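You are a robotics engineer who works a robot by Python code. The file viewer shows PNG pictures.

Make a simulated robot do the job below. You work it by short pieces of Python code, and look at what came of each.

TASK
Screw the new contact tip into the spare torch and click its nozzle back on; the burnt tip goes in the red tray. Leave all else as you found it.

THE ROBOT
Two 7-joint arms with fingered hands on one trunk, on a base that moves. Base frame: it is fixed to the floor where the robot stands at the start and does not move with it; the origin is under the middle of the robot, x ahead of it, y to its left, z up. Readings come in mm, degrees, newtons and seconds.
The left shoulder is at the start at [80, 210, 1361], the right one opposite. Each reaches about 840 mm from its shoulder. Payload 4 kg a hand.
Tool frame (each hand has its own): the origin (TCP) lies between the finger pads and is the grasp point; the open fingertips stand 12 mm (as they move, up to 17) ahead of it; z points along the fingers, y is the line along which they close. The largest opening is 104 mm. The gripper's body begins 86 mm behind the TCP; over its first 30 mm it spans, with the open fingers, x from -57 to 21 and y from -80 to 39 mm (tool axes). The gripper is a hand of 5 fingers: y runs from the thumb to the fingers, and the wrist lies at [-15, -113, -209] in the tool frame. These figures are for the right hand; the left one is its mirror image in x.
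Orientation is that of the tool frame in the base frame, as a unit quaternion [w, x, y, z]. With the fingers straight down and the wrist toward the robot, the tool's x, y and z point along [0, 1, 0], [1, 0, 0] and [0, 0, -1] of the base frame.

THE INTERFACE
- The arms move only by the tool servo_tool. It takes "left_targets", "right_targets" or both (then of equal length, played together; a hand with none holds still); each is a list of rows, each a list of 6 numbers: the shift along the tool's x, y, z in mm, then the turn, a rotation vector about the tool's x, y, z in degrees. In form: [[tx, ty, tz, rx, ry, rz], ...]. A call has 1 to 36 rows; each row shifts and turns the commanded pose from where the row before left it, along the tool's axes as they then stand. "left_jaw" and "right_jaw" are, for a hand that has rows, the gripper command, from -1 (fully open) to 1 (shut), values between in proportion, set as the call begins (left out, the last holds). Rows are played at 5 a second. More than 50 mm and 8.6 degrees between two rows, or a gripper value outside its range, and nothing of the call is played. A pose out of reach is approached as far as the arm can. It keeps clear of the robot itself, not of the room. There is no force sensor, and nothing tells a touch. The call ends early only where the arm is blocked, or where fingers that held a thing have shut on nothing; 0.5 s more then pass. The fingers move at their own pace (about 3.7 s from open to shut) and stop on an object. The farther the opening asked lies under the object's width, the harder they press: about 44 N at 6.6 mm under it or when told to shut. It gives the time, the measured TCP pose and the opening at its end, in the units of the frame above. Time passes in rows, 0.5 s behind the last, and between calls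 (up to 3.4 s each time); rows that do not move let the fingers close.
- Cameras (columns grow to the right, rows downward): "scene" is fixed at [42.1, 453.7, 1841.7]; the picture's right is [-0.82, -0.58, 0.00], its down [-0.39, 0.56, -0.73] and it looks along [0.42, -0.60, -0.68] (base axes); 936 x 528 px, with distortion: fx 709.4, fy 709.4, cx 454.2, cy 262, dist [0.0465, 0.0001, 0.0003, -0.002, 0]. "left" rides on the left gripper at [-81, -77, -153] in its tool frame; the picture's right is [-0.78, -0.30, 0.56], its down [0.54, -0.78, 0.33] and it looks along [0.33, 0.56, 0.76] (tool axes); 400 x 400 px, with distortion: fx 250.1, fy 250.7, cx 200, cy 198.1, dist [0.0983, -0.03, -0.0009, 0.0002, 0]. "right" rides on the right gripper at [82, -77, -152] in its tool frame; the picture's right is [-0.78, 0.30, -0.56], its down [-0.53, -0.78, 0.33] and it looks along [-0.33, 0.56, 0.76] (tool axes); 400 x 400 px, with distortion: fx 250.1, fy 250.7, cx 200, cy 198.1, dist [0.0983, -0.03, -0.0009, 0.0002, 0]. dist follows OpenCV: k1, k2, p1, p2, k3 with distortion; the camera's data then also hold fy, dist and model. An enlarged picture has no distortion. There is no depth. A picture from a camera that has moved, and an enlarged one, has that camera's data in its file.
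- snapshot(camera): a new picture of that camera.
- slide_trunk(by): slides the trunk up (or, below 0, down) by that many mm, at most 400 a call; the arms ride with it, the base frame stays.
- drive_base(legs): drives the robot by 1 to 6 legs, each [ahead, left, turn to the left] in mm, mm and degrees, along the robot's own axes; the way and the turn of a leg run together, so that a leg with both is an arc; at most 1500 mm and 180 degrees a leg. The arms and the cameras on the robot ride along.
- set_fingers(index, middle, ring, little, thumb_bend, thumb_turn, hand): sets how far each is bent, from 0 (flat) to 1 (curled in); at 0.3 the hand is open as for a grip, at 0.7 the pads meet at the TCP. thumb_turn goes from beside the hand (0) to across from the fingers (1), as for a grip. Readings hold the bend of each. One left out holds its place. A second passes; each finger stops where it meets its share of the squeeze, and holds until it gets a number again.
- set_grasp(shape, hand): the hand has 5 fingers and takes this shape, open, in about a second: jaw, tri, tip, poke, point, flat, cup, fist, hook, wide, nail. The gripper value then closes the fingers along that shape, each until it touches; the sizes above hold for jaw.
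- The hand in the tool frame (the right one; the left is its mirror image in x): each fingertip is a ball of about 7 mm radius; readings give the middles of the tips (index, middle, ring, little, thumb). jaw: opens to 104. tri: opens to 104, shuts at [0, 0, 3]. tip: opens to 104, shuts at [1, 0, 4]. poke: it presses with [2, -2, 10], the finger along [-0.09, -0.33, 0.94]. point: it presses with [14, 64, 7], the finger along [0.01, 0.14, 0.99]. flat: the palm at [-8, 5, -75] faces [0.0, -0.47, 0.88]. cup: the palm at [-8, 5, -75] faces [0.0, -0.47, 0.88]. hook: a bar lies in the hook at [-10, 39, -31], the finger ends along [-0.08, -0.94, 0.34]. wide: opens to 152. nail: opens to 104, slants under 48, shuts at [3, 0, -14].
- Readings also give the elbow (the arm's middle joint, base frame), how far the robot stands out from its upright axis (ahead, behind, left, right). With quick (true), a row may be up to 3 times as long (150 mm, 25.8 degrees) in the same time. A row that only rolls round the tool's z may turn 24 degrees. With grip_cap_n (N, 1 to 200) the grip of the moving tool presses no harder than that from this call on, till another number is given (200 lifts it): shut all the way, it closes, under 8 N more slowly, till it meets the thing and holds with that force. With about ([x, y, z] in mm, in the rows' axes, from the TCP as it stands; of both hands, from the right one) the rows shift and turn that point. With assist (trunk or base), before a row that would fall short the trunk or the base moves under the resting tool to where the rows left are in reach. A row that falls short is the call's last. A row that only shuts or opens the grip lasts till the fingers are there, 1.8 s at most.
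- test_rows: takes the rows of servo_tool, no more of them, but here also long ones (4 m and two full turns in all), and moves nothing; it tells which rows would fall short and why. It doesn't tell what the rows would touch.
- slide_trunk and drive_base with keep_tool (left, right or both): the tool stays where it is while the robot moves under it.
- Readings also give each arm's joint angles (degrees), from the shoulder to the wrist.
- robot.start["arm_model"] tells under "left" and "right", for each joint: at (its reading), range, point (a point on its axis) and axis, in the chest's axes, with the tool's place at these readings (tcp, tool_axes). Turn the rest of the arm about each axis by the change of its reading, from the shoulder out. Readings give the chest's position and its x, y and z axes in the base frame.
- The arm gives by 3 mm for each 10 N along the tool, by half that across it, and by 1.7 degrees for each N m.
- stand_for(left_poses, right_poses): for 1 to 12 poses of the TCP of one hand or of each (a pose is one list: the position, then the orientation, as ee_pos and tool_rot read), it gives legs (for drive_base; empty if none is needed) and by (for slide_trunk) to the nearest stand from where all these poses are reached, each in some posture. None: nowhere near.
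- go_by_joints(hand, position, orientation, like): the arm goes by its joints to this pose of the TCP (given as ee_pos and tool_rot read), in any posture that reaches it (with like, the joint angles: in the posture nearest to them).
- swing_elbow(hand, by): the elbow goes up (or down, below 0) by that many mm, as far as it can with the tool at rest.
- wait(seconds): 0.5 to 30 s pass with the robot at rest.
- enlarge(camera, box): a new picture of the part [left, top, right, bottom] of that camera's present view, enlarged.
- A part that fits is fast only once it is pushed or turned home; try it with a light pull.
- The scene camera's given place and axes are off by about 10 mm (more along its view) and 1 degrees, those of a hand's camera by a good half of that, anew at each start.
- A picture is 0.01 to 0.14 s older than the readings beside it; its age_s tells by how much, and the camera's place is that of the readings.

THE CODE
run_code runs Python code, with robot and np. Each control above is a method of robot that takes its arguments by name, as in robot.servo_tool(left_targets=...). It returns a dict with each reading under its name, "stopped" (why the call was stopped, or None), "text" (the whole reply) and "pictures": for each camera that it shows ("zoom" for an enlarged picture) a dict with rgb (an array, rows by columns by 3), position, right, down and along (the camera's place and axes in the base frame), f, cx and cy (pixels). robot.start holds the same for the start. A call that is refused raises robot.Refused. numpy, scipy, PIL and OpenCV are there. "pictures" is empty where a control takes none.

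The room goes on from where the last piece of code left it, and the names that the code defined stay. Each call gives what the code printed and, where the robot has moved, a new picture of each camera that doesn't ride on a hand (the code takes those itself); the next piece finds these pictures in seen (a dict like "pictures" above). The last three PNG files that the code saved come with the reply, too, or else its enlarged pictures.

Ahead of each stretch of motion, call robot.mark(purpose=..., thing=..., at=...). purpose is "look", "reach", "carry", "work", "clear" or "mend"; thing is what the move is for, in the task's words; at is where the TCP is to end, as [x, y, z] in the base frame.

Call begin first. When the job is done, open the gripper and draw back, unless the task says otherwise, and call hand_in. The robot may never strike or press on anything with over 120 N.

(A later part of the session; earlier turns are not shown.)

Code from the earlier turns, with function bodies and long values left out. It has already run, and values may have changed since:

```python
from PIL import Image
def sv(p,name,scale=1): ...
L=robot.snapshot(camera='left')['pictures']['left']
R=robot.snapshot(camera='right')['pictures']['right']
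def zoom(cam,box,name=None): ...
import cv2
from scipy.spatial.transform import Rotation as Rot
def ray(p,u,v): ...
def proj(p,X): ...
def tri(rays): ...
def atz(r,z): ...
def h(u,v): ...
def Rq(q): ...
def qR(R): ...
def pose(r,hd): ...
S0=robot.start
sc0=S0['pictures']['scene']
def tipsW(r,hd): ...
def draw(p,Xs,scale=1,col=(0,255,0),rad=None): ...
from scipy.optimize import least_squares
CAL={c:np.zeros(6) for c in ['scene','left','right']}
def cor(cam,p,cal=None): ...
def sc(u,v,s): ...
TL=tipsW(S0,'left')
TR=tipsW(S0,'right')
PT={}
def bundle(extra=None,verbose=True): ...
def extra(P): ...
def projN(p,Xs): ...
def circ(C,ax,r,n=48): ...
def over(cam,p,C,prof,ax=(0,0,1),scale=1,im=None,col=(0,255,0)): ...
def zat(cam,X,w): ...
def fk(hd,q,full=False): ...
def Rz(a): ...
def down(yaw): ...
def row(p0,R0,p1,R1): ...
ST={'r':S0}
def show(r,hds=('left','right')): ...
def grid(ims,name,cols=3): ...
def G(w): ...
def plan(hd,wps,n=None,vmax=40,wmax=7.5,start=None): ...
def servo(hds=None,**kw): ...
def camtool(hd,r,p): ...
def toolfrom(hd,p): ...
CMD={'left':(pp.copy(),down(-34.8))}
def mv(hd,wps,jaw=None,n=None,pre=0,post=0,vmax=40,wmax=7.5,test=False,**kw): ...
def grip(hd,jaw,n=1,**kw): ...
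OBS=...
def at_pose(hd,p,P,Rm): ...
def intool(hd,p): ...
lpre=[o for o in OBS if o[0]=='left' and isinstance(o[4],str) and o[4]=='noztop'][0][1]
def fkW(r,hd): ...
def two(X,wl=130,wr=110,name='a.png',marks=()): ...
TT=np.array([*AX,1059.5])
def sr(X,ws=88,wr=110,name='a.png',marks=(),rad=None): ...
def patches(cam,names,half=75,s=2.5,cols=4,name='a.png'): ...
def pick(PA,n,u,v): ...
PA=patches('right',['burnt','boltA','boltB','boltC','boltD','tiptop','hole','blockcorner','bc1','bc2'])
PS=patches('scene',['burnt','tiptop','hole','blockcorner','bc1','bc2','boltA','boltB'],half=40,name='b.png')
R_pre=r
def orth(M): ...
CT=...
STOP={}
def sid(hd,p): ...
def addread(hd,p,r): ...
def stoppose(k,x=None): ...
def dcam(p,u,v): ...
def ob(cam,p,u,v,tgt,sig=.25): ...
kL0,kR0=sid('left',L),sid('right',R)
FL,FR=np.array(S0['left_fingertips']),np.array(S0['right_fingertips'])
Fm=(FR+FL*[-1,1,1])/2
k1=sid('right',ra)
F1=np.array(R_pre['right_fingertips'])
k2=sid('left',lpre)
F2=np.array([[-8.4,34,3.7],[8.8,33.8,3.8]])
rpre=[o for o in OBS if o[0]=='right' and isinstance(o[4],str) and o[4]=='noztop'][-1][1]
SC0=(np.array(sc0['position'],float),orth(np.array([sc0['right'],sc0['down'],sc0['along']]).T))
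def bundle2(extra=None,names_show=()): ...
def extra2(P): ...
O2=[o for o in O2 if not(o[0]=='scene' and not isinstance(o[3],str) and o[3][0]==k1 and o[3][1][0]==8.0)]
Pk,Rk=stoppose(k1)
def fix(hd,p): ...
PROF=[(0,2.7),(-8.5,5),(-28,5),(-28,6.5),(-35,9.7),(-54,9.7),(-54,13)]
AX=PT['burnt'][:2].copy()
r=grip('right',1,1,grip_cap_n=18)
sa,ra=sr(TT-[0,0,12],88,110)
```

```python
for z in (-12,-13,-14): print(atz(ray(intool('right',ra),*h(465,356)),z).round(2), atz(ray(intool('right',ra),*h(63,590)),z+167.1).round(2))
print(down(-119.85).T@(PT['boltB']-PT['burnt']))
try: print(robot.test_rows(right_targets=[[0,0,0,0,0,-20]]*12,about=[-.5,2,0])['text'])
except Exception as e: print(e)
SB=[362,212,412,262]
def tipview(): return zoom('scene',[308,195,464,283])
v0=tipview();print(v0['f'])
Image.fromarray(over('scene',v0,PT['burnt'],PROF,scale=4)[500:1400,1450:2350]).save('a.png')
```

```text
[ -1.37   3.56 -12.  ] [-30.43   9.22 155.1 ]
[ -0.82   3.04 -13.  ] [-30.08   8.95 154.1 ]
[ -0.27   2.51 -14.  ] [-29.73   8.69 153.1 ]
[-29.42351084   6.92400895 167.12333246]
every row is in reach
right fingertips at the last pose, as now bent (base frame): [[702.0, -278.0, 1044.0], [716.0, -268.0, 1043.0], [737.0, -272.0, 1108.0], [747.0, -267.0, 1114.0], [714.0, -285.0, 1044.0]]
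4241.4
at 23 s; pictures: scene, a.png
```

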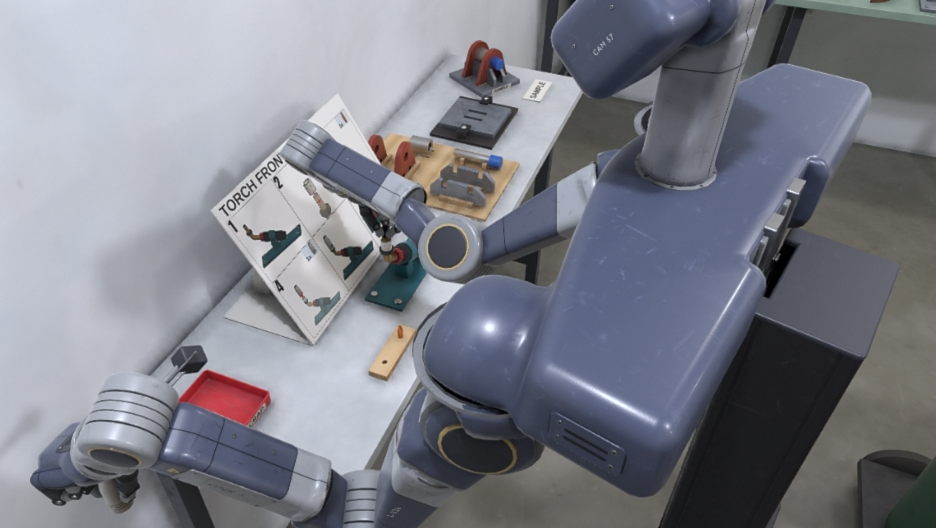

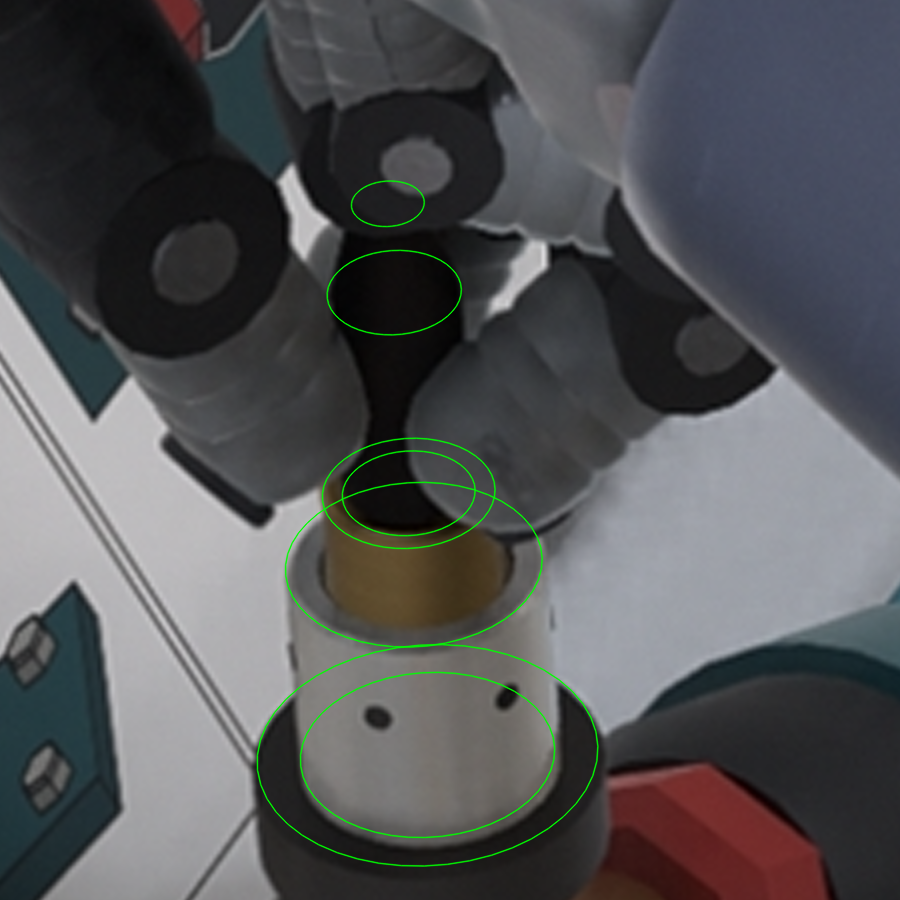

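```python
robot.mark(purpose='work',thing='burnt tip',at=[712,-276,1047])
AB=np.array([-.5,2.,0]);YAW={'right':-120.}
def rollrows(d,step):
    n=int(np.ceil(abs(d)/step))+1;w=np.ones(n);w[0]=.5;w[-1]=.5
    return [[0,0,0,0,0,float(-d*x/w.sum())] for x in w]
def apply_rows(hd,rows,ab=np.zeros(3)):
    P,Rm=CMD[hd];C=P+Rm@ab
    for w in rows:
        C=C+Rm@np.array(w[:3]);Rm=Rm@Rot.from_rotvec(np.radians(w[3:])).as_matrix()
    CMD[hd]=(C-Rm@ab,Rm)
def play(hd,rows,jaw=None,ab=None,**kw):
    a={hd+'_targets':[list(map(float,w)) for w in rows]}
    if jaw is not None: a[hd+'_jaw']=jaw
    if ab is not None: a['about']=list(map(float,ab))
    r=servo(**a,**kw);apply_rows(hd,rows,np.zeros(3) if ab is None else np.array(ab))
    print('    cmd',CMD[hd][0].round(1),'meas-cmd',(pose(r,hd)[0]-CMD[hd][0]).round(1));return r
def look(name='a.png',prof=PROF[:4],wr=100):
    v=tipview();ra=zat('right',TT-[0,0,15],wr)
    g=lambda im:(255*(im/255.)**.65).astype(np.uint8)
    grid([g(over('scene',v,PT['burnt'],prof,scale=4)[500:1300,1450:2250]),g(draw(ra,[],2))],name)
    print('cam pose',toolfrom('right',ra)[0].round(1));return v,ra
r=play('right',rollrows(240,12),ab=AB)
v1,ra=look()
```

```text
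t 27.8 stopped None base [151.1, -76.7, -0.2] chest [156.6, -76.9, 1360.9]
  right [ 713.7 -280.5 1047.4] yaw 120.0 z-axis [-0.003   0.0033 -1.    ] w 0.2 q [11.9, 63.2, -10.9, 33.3, 42.7, -115.8, -116.7]
    tips [[9.7, 10.1, 5.0], [-10.1, -9.0, -4.7], [-25.8, -3.8, -66.0], [-37.1, -5.4, -70.9], [8.8, 0.6, 0.3]] [0.65, 0.76, 1.0, 1.0, 0.72, 0.99]
    cmd [ 711.2 -279.2 1046.5] meas-cmd [ 2.5 -1.3  0.9]
cam pose [ 711.5 -280.8 1047. ]
at 28 s; pictures: scene, a.png
```

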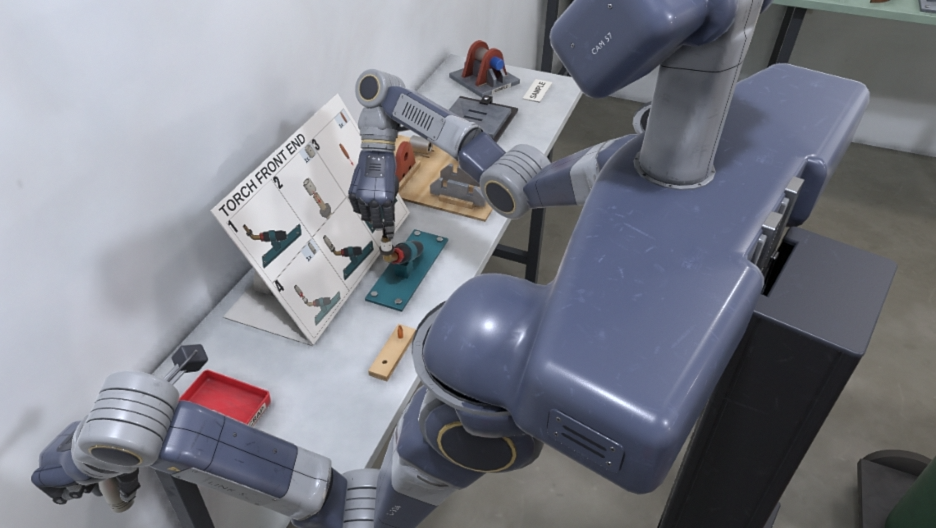

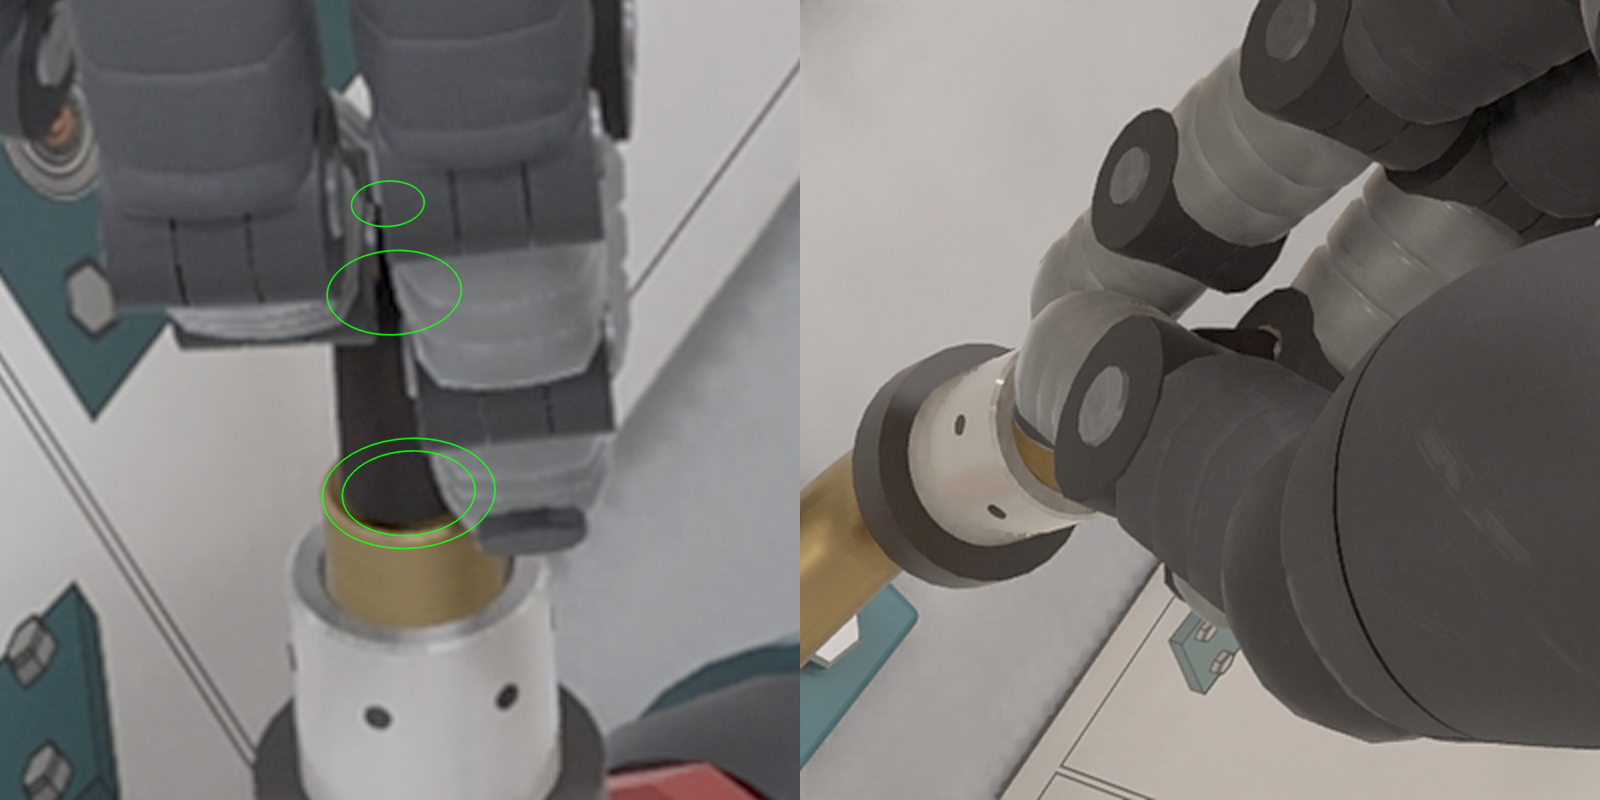

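```python
r=grip('right',G(30),1)
v2,ra2=look('b.png')
```

```text
t 29.8 stopped None base [151.0, -76.8, -0.2] chest [155.0, -76.8, 1360.0]
  right [ 710.6 -278.3 1048. ] yaw 120.0 z-axis [-0.003   0.0033 -1.    ] w 30.7 q [11.6, 63.1, -10.6, 33.3, 42.5, -115.8, -116.5]
    tips [[8.0, 21.4, 4.2], [-8.8, 23.1, 3.8], [-25.1, -6.7, -55.6], [-36.3, -8.4, -61.7], [0.5, -23.8, 3.5]] [0.58, 0.58, 0.95, 0.96, 0.58, 1.0]
    meas-cmd [-0.6  0.9  1.5]
cam pose [ 709.5 -279.1 1048.6]
at 30 s; pictures: scene, b.png
```

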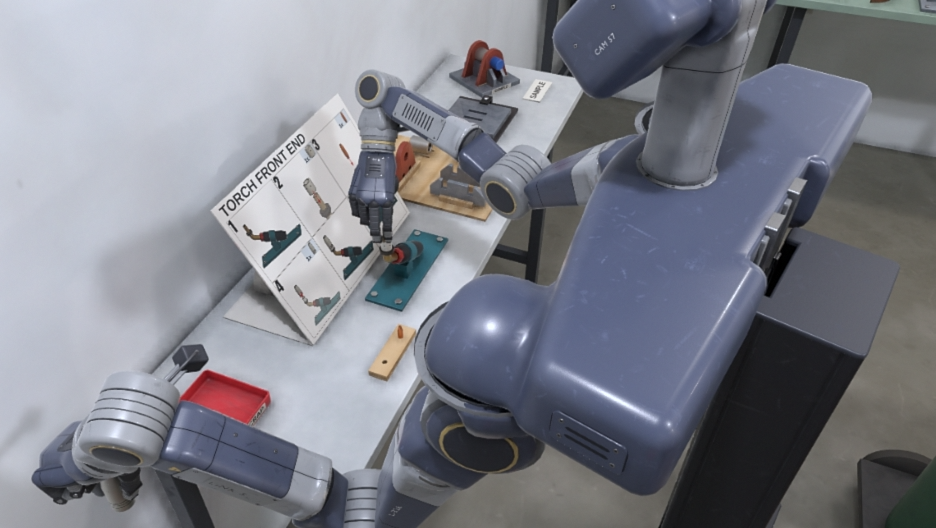

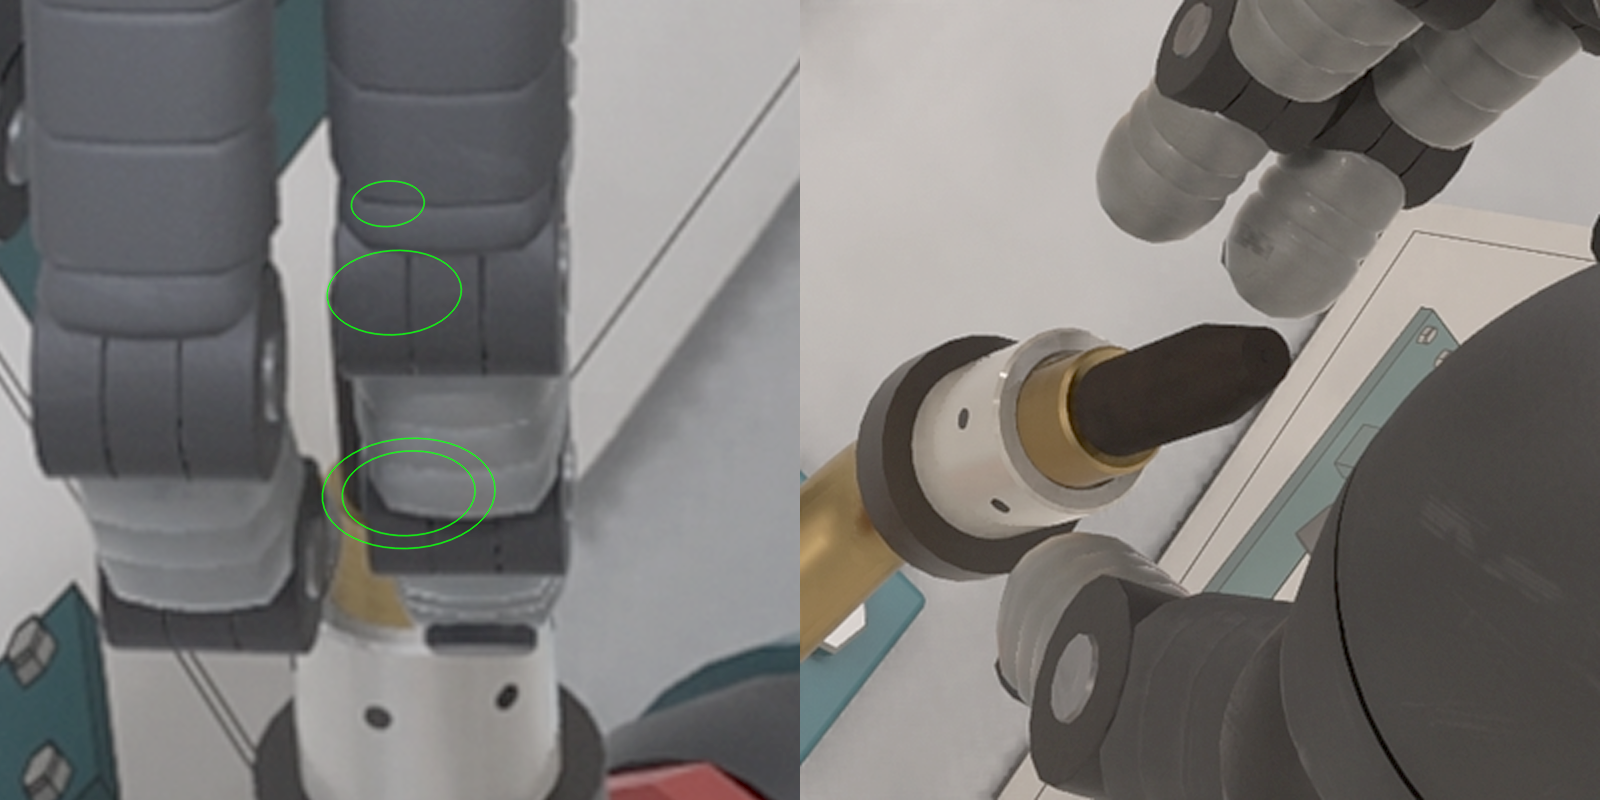

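```python
r=play('right',rollrows(-240,20),ab=AB)
v3,ra3=look('b.png')
g=lambda im:(255*(im/255.)**.55).astype(np.uint8)
def crop(p,x0,y0,w,hh,s): return cv2.resize(p['rgb'][y0:y0+hh,x0:x0+w],None,fx=s,fy=s,interpolation=cv2.INTER_CUBIC)
def scrop(p,X,w=70,hh=130,s=6):
    u,v=proj(cor('scene',p),X)
    M=np.array([[s,0,-(u-w/2)*s],[0,s,-(v-hh/2)*s]],float)
    return g(cv2.warpAffine(p['rgb'],M,(w*s,hh*s),flags=cv2.INTER_CUBIC))
vb=PS['burnt'][0]
grid([scrop(p,PT['burnt']-[0,0,16]) for p in (vb,v0,v1,v3)],'a.png',4)
```

```text
t 33.5 stopped None base [151.0, -76.7, -0.2] chest [156.0, -74.6, 1361.0]
  right [ 713.  -276.1 1047.5] yaw -120.0 z-axis [-0.0033  0.003  -1.    ] w 30.7 q [-23.9, 60.7, 32.1, 42.7, -62.0, -115.6, 112.2]
    tips [[8.0, 21.4, 4.2], [-9.3, 21.9, 4.2], [-25.1, -6.7, -55.6], [-36.3, -8.4, -61.7], [0.5, -23.8, 3.5]] [0.58, 0.58, 0.95, 0.96, 0.57, 1.0]
    cmd [ 712.1 -275.7 1046.5] meas-cmd [ 0.9 -0.4  1. ]
cam pose [ 712.9 -276.4 1047.7]
at 34 s; pictures: scene, b.png, a.png
```

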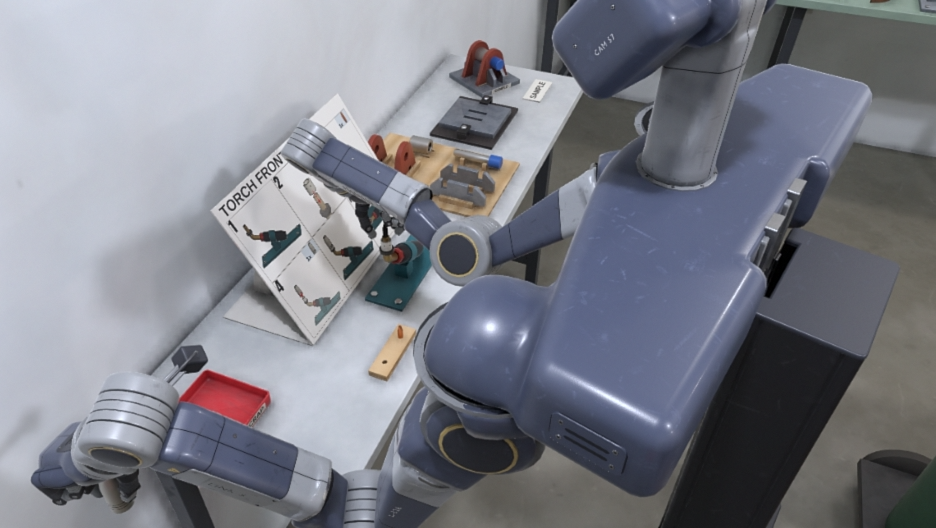

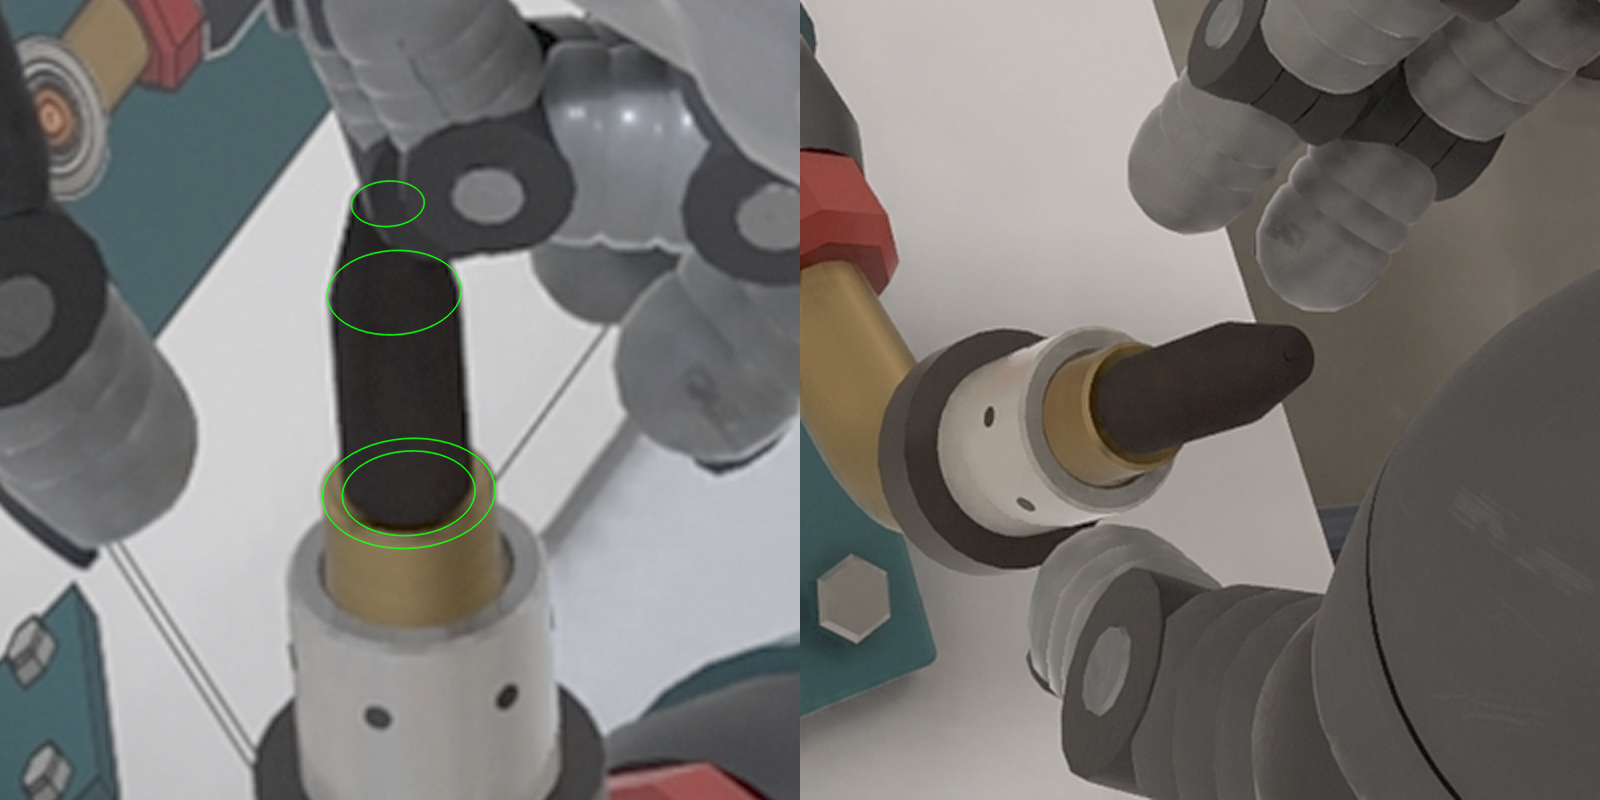

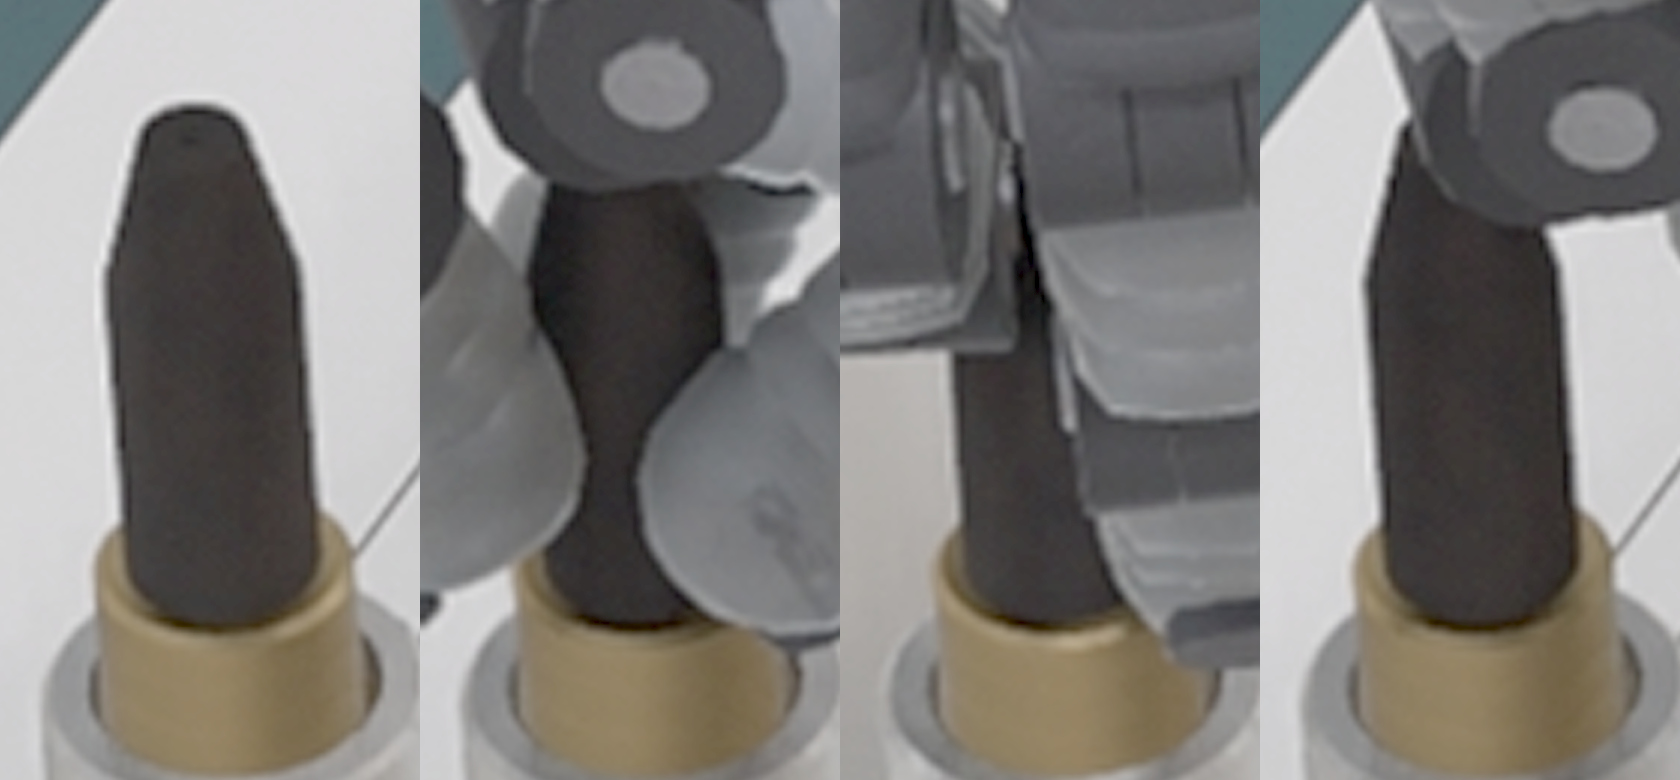

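```python
print('now',atz(ray(intool('right',ra3),*h(492,353)),-11.9).round(2),' at +120',atz(ray(intool('right',ra2),*h(467,352)),-11.5).round(2))
for nm,uv in (('index',(385,173)),('middle',(517,250))): print(nm,atz(ray(intool('right',ra3),*h(*uv)),4.2).round(2))
def edgeprof(p,side=-1):
    u,v=proj(cor('scene',p),PT['burnt']-[0,0,16]);s=4
    M=np.array([[s,0,-(u-35)*s],[0,s,-(v-75)*s]],float)
    im=cv2.warpAffine(p['rgb'].mean(2).astype(np.float32),M,(70*s,130*s),flags=cv2.INTER_LINEAR)
    return im
a,b=edgeprof(vb),edgeprof(v3)
for y in range(150,260,10):
    o=[]
    for im in(a,b):
        rowv=im[y-3:y+4].mean(0);i=np.argmax(rowv[50:]<105)+50;o.append(i-1+(rowv[i-1]-105)/(rowv[i-1]-rowv[i]))
    print(y,np.round(o,2))
```

```text
now [ -0.86   1.39 -11.9 ]  at +120 [ -1.48   2.78 -11.5 ]
index [ 8.79 20.67  4.2 ]
middle [-8.61 21.46  4.2 ]
150 [86.9  86.68]
160 [84.74 83.77]
170 [82.52 82.07]
180 [80.   79.29]
190 [77.47 76.95]
200 [75.31 74.49]
210 [72.72 72.14]
220 [70.15 70.07]
230 [69.29 68.28]
240 [69.61 69.29]
250 [69.98 70.06]
at 34 s; pictures: none, as the robot has not moved
```

```python
robot.mark(purpose='mend',thing='burnt tip',at=[707,-274,1047])
r=play('right',[[-2.7,.55,.25,0,0,0]]*2,grip_cap_n=36)
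r=robot.set_fingers(index=.72,thumb_bend=.72,hand='right');ST['r']=r;show(r,['right'])
v4,ra4=look('b.png')
```

```text
t 34.5 stopped None base [151.0, -76.8, -0.2] chest [156.1, -74.8, 1361.5]
  right [ 706.6 -272.6 1047.5] yaw -119.9 z-axis [-0.0033  0.003  -1.    ] w 30.7 q [-25.5, 60.0, 34.4, 44.8, -64.0, -115.5, 111.2]
    tips [[8.0, 21.4, 4.2], [-9.3, 21.9, 4.2], [-25.1, -6.7, -55.6], [-36.3, -8.4, -61.7], [0.5, -23.8, 3.5]] [0.58, 0.58, 0.95, 0.96, 0.57, 1.0]
    cmd [ 706.9 -274.  1046. ] meas-cmd [-0.3  1.4  1.5]
t 35.8 stopped None base [151.0, -76.7, -0.2] chest [155.6, -74.2, 1361.5]
  right [ 704.4 -275.2 1046.3] yaw -120.1 z-axis [-0.0049 -0.0028 -1.    ] w 0.0 q [-25.5, 59.8, 34.4, 44.9, -64.1, -115.6, 111.2]
    tips [[6.9, 7.9, 3.4], [-9.3, 21.9, 4.2], [-25.1, -6.7, -55.6], [-36.3, -8.4, -61.7], [-3.0, 7.6, -2.7]] [0.69, 0.58, 0.95, 0.96, 0.76, 1.0]
cam pose [ 704.7 -275.  1046.5]
at 36 s; pictures: scene, b.png
```

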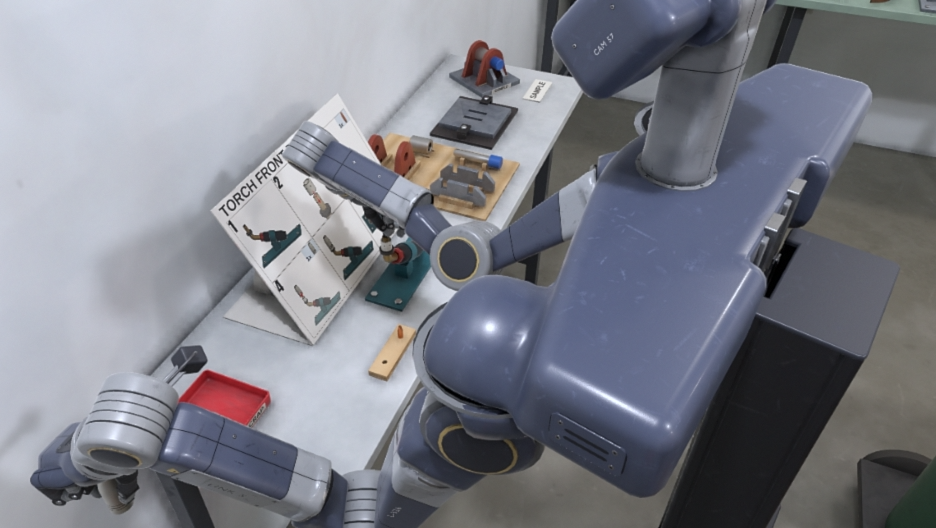

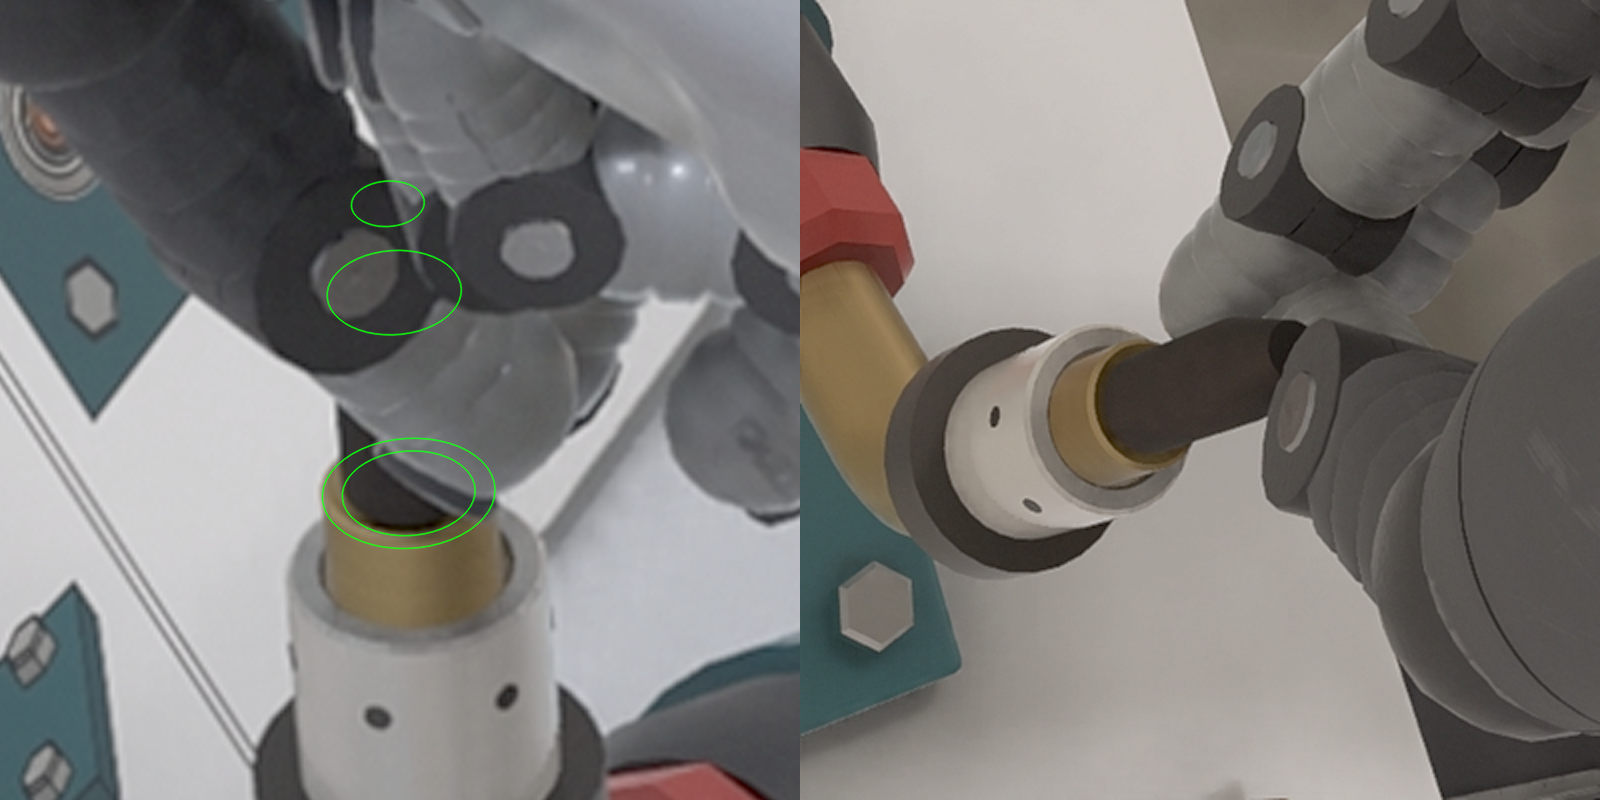

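```python
r=play('right',[[0]*6,[0]*6,[1.8,0,0,0,0,0],[1.8,0,0,0,0,0]],jaw=G(30))
def avg(cam,box,n=8):
    ps=[zoom(cam,box) for _ in range(n)];p=dict(ps[0]);p['f32']=np.mean([q['rgb'].astype(np.float32) for q in ps],0)
    p['rgb']=np.clip(p['f32']+.5,0,255).astype(np.uint8);return p
def boxat(cam,X,w):
    p=robot.snapshot(camera=cam)['pictures'][cam];u,v=proj(cor(cam,p),X);return [round(u-w/2),round(v-w/2),round(u-w/2)+w,round(v-w/2)+w]
RB=boxat('right',TT-[0,0,18],68);print(RB)
ra5=avg('right',RB,10);v5=avg('scene',[308,195,464,283],4)
def stretch(p,lo=5,hi=60,s=2): return cv2.resize(np.clip((p['f32']-lo)/(hi-lo)*255,0,255),None,fx=s,fy=s,interpolation=cv2.INTER_CUBIC).clip(0,255).astype(np.uint8)
grid([stretch(ra5,3,45),g(draw(ra5,[],2))],'b.png')
grid([scrop(p,PT['burnt']-[0,0,16]) for p in (vb,v3,v5)],'a.png',4)
```

```text
t 37.7 stopped None base [151.0, -76.8, -0.2] chest [156.0, -74.7, 1361.5]
  right [ 709.2 -275.1 1046.2] yaw -120.0 z-axis [-0.0039  0.001  -1.    ] w 30.5 q [-25.0, 60.3, 34.3, 43.9, -63.9, -115.1, 111.4]
    tips [[9.0, 21.3, 3.9], [-9.3, 21.9, 4.2], [-25.1, -6.7, -55.6], [-36.3, -8.4, -61.7], [-0.2, -22.4, 2.8]] [0.59, 0.58, 0.95, 0.96, 0.58, 1.0]
    cmd [ 710.  -275.8 1046. ] meas-cmd [-0.8  0.7  0.2]
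[149, 217, 217, 285]
at 38 s; pictures: scene, b.png, a.png
```

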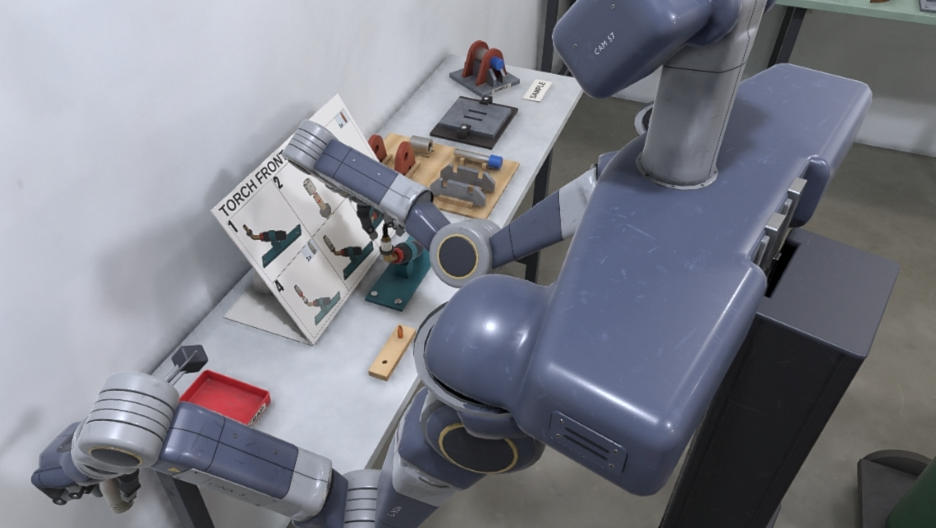

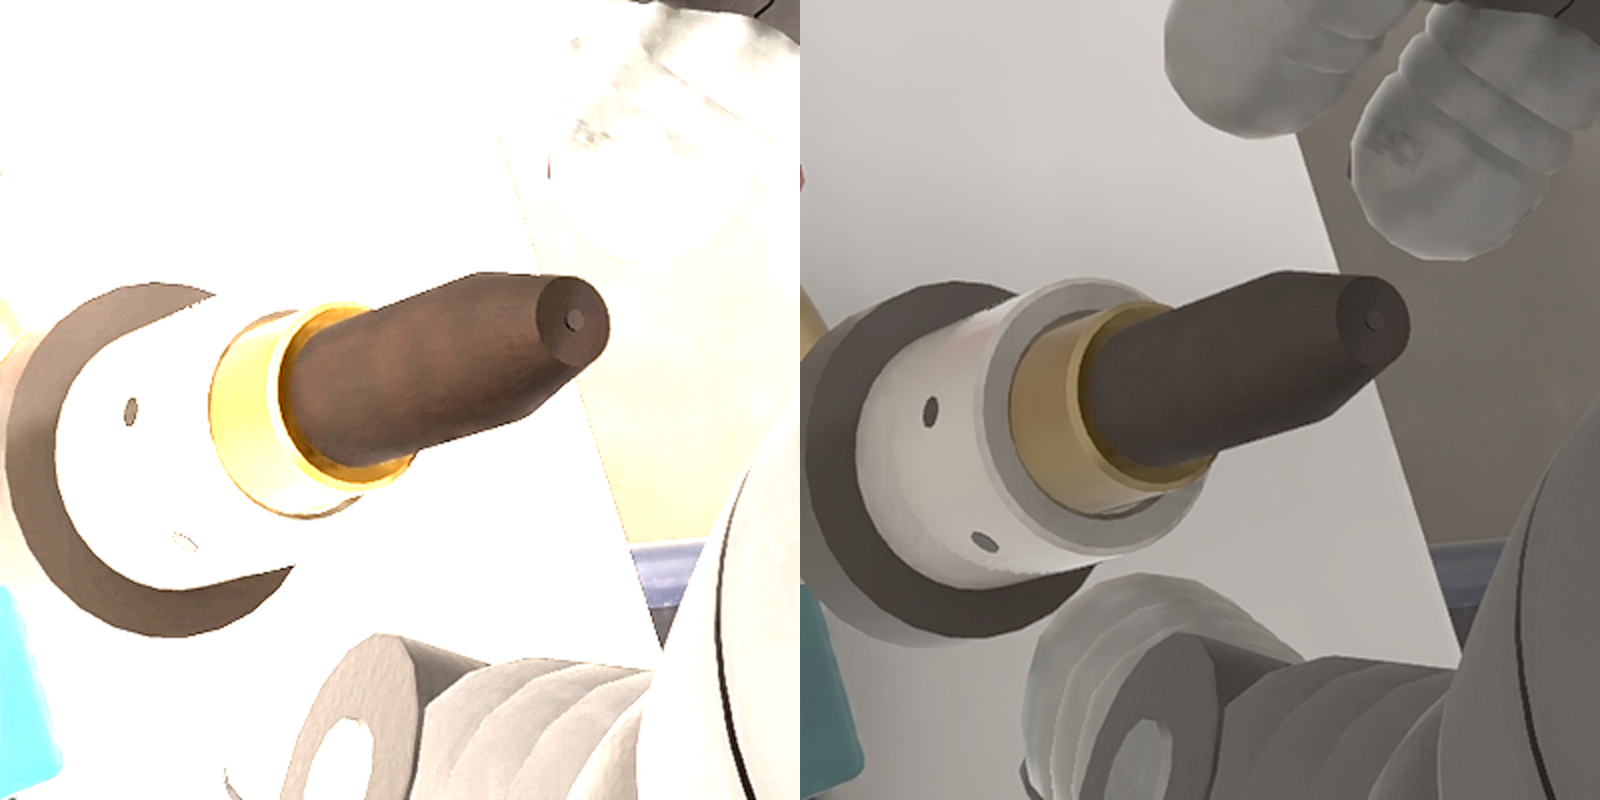

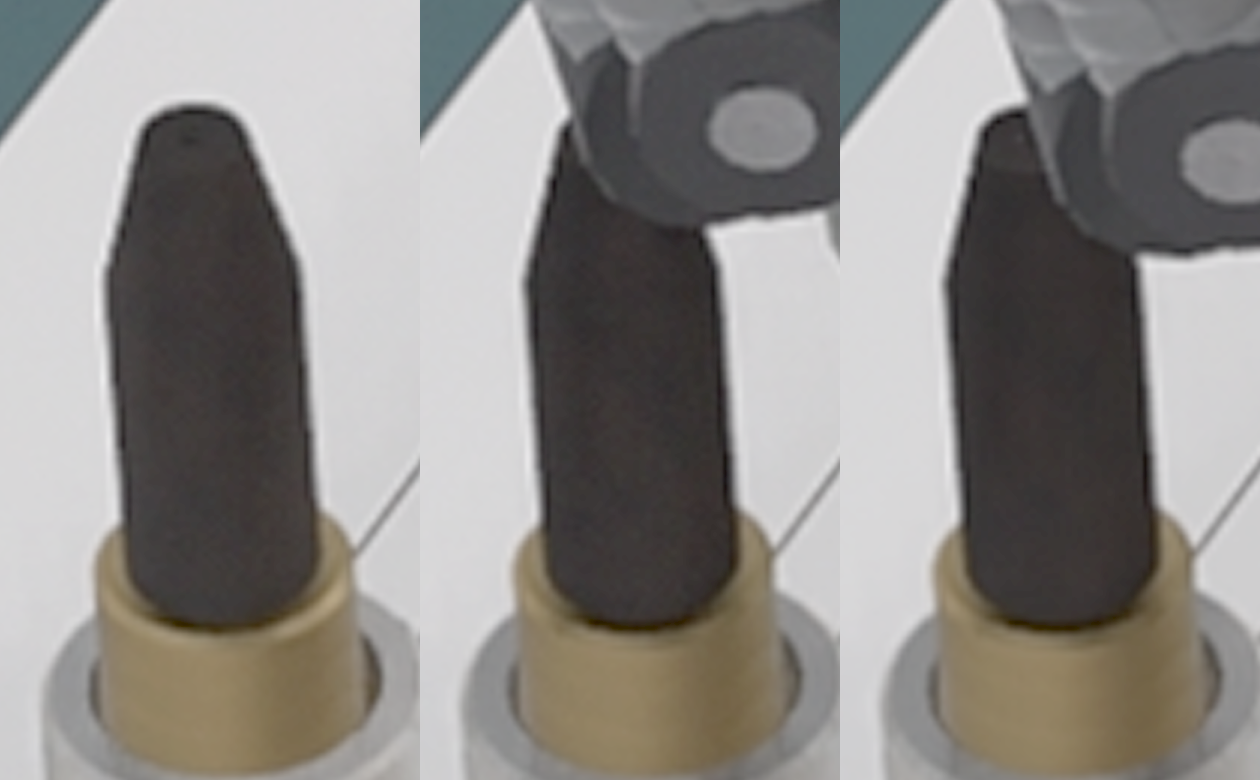

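```python
def unwrap(p,top,yaw,hd='right',z0=8.8,z1=26.5):
    q=intool(hd,p);th=np.radians(np.arange(0,360,1.));zs=np.arange(z0,z1,.1)
    Rm=down(yaw);nrm=np.stack([np.cos(th),np.sin(th),0*th],1)@Rm
    X=np.array(top)+5*nrm[None]+zs[:,None,None]*np.array([0,0,1.])
    uv=projN(q,X).reshape(len(zs),len(th),2).astype(np.float32)
    src=p.get('f32',p['rgb'].astype(np.float32))
    im=cv2.remap(src,uv[...,0],uv[...,1],cv2.INTER_LINEAR)
    c=q['position']-top;c[2]=0;c/=np.linalg.norm(c);vis=nrm@c>.35
    im=cv2.GaussianBlur(im,(0,0),3)
    ch=(im[...,0]-im[...,1])/(im.mean(2)+3)
    m=ch[:,vis];out=np.clip(128+(ch-np.median(m))/(m.std()+1e-6)*45,0,255);out[:,~vis]=0
    return out.astype(np.uint8)
def topin(p,u,v,z): return atz(ray(intool('right',p),*h(u,v)),z)
t5=topin(ra5,574,320,-12.7);print(t5)
U=[unwrap(PA['burnt'][0],Rk.T@(PT['burnt']-Pk),-120),unwrap(ra2,topin(ra2,467,352,-11.5),120),unwrap(ra3,topin(ra3,492,353,-11.9),-120),unwrap(ra4,topin(ra4,494,350,-12.7),-120),unwrap(ra5,t5,-120)]
def showU(U,name='a.png'):
    im=np.vstack([np.vstack([np.roll(u,0,1),np.full((4,360),255,np.uint8)]) for u in U])
    im=cv2.cvtColor(cv2.resize(im,None,fx=3,fy=1.2),cv2.COLOR_GRAY2RGB)
    for a in range(0,360,30): cv2.putText(im,str(a),(a*3,12),0,.45,(255,255,0),1)
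    Image.fromarray(im).save(name)
showU(U)
```

```text
[  1.63158741  -0.38723794 -12.7       ]
at 38 s; pictures: a.png
```

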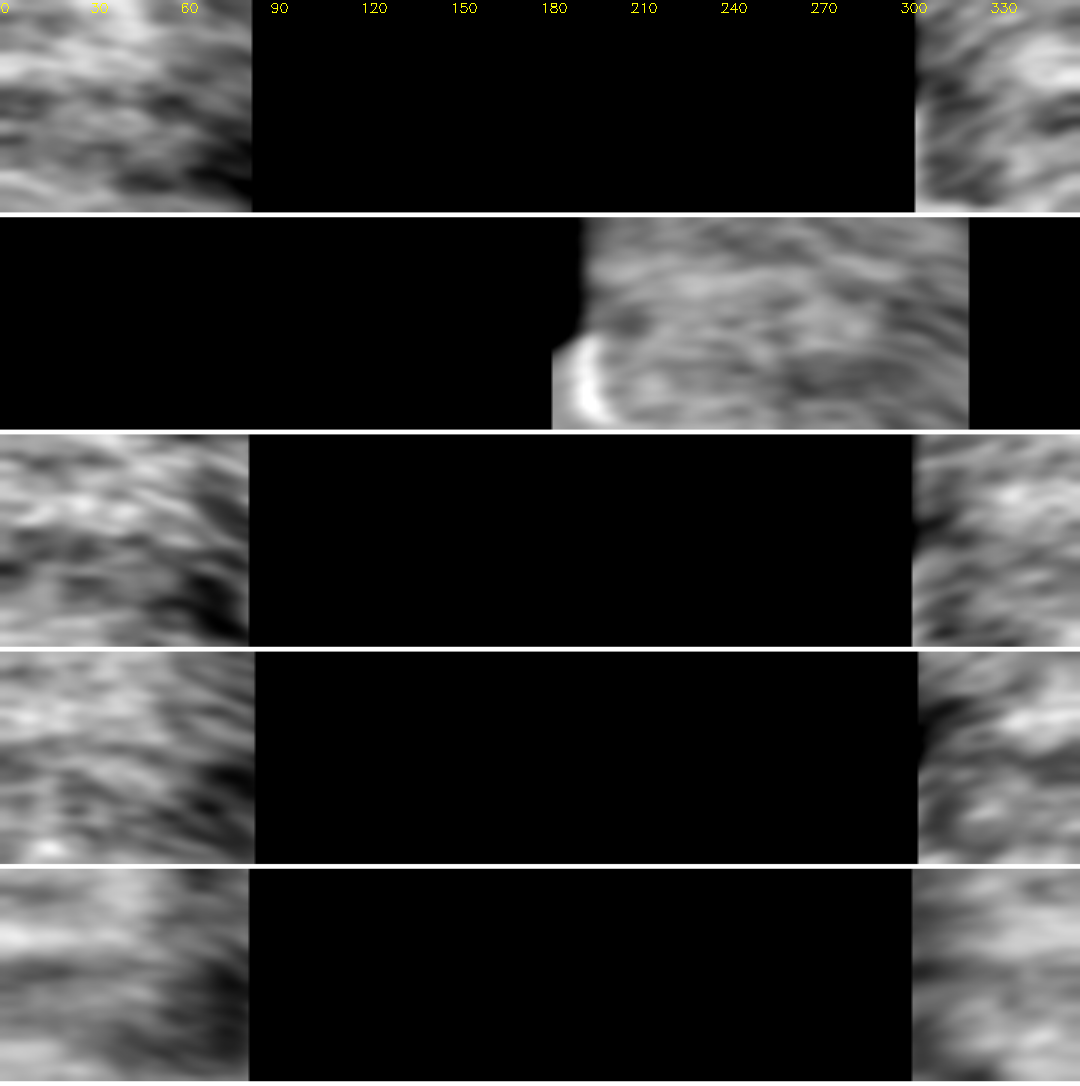

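```python
ln=avg('left',[150,180,280,310],3)
FT=np.array(ST['r']['left_fingertips']);print(FT)
sl=zoom('scene',[20,430,176,518])
grid([g(draw(intool('left',ln),FT[[0,1,4]],2,rad=7)),g(draw(sl,[],1.5))[:,400:1200]],'a.png')
Pt=np.array([*AX,1047.2])-down(-120)@[-.9,3.2,0]
im=draw(cor('scene',v0),[Pt+down(-120)@np.array(t) for t in [[8.8,4.6,3.4],[-9.6,6.6,4.4],[.3,-6.4,2.7]]],4,rad=7)[500:1400,1450:2350]
Pt=np.array([704.6,-275.1,1046.4])
im2=draw(cor('scene',v4),[Pt+down(-120)@np.array(t) for t in [[6.9,7.9,3.4],[-9.3,21.9,4.2],[-3,7.6,-2.7]]],4,rad=7)[500:1400,1450:2350]
grid([g(im),g(im2)],'b.png')
```

```text
[[ -8.9  14.2   5.1]
 [  9.3  14.5   4. ]
 [ 24.9  -4.5 -66.1]
 [ 37.5  -6.4 -69.6]
 [ -0.7 -17.8   3. ]]
at 38 s; pictures: a.png, b.png
```

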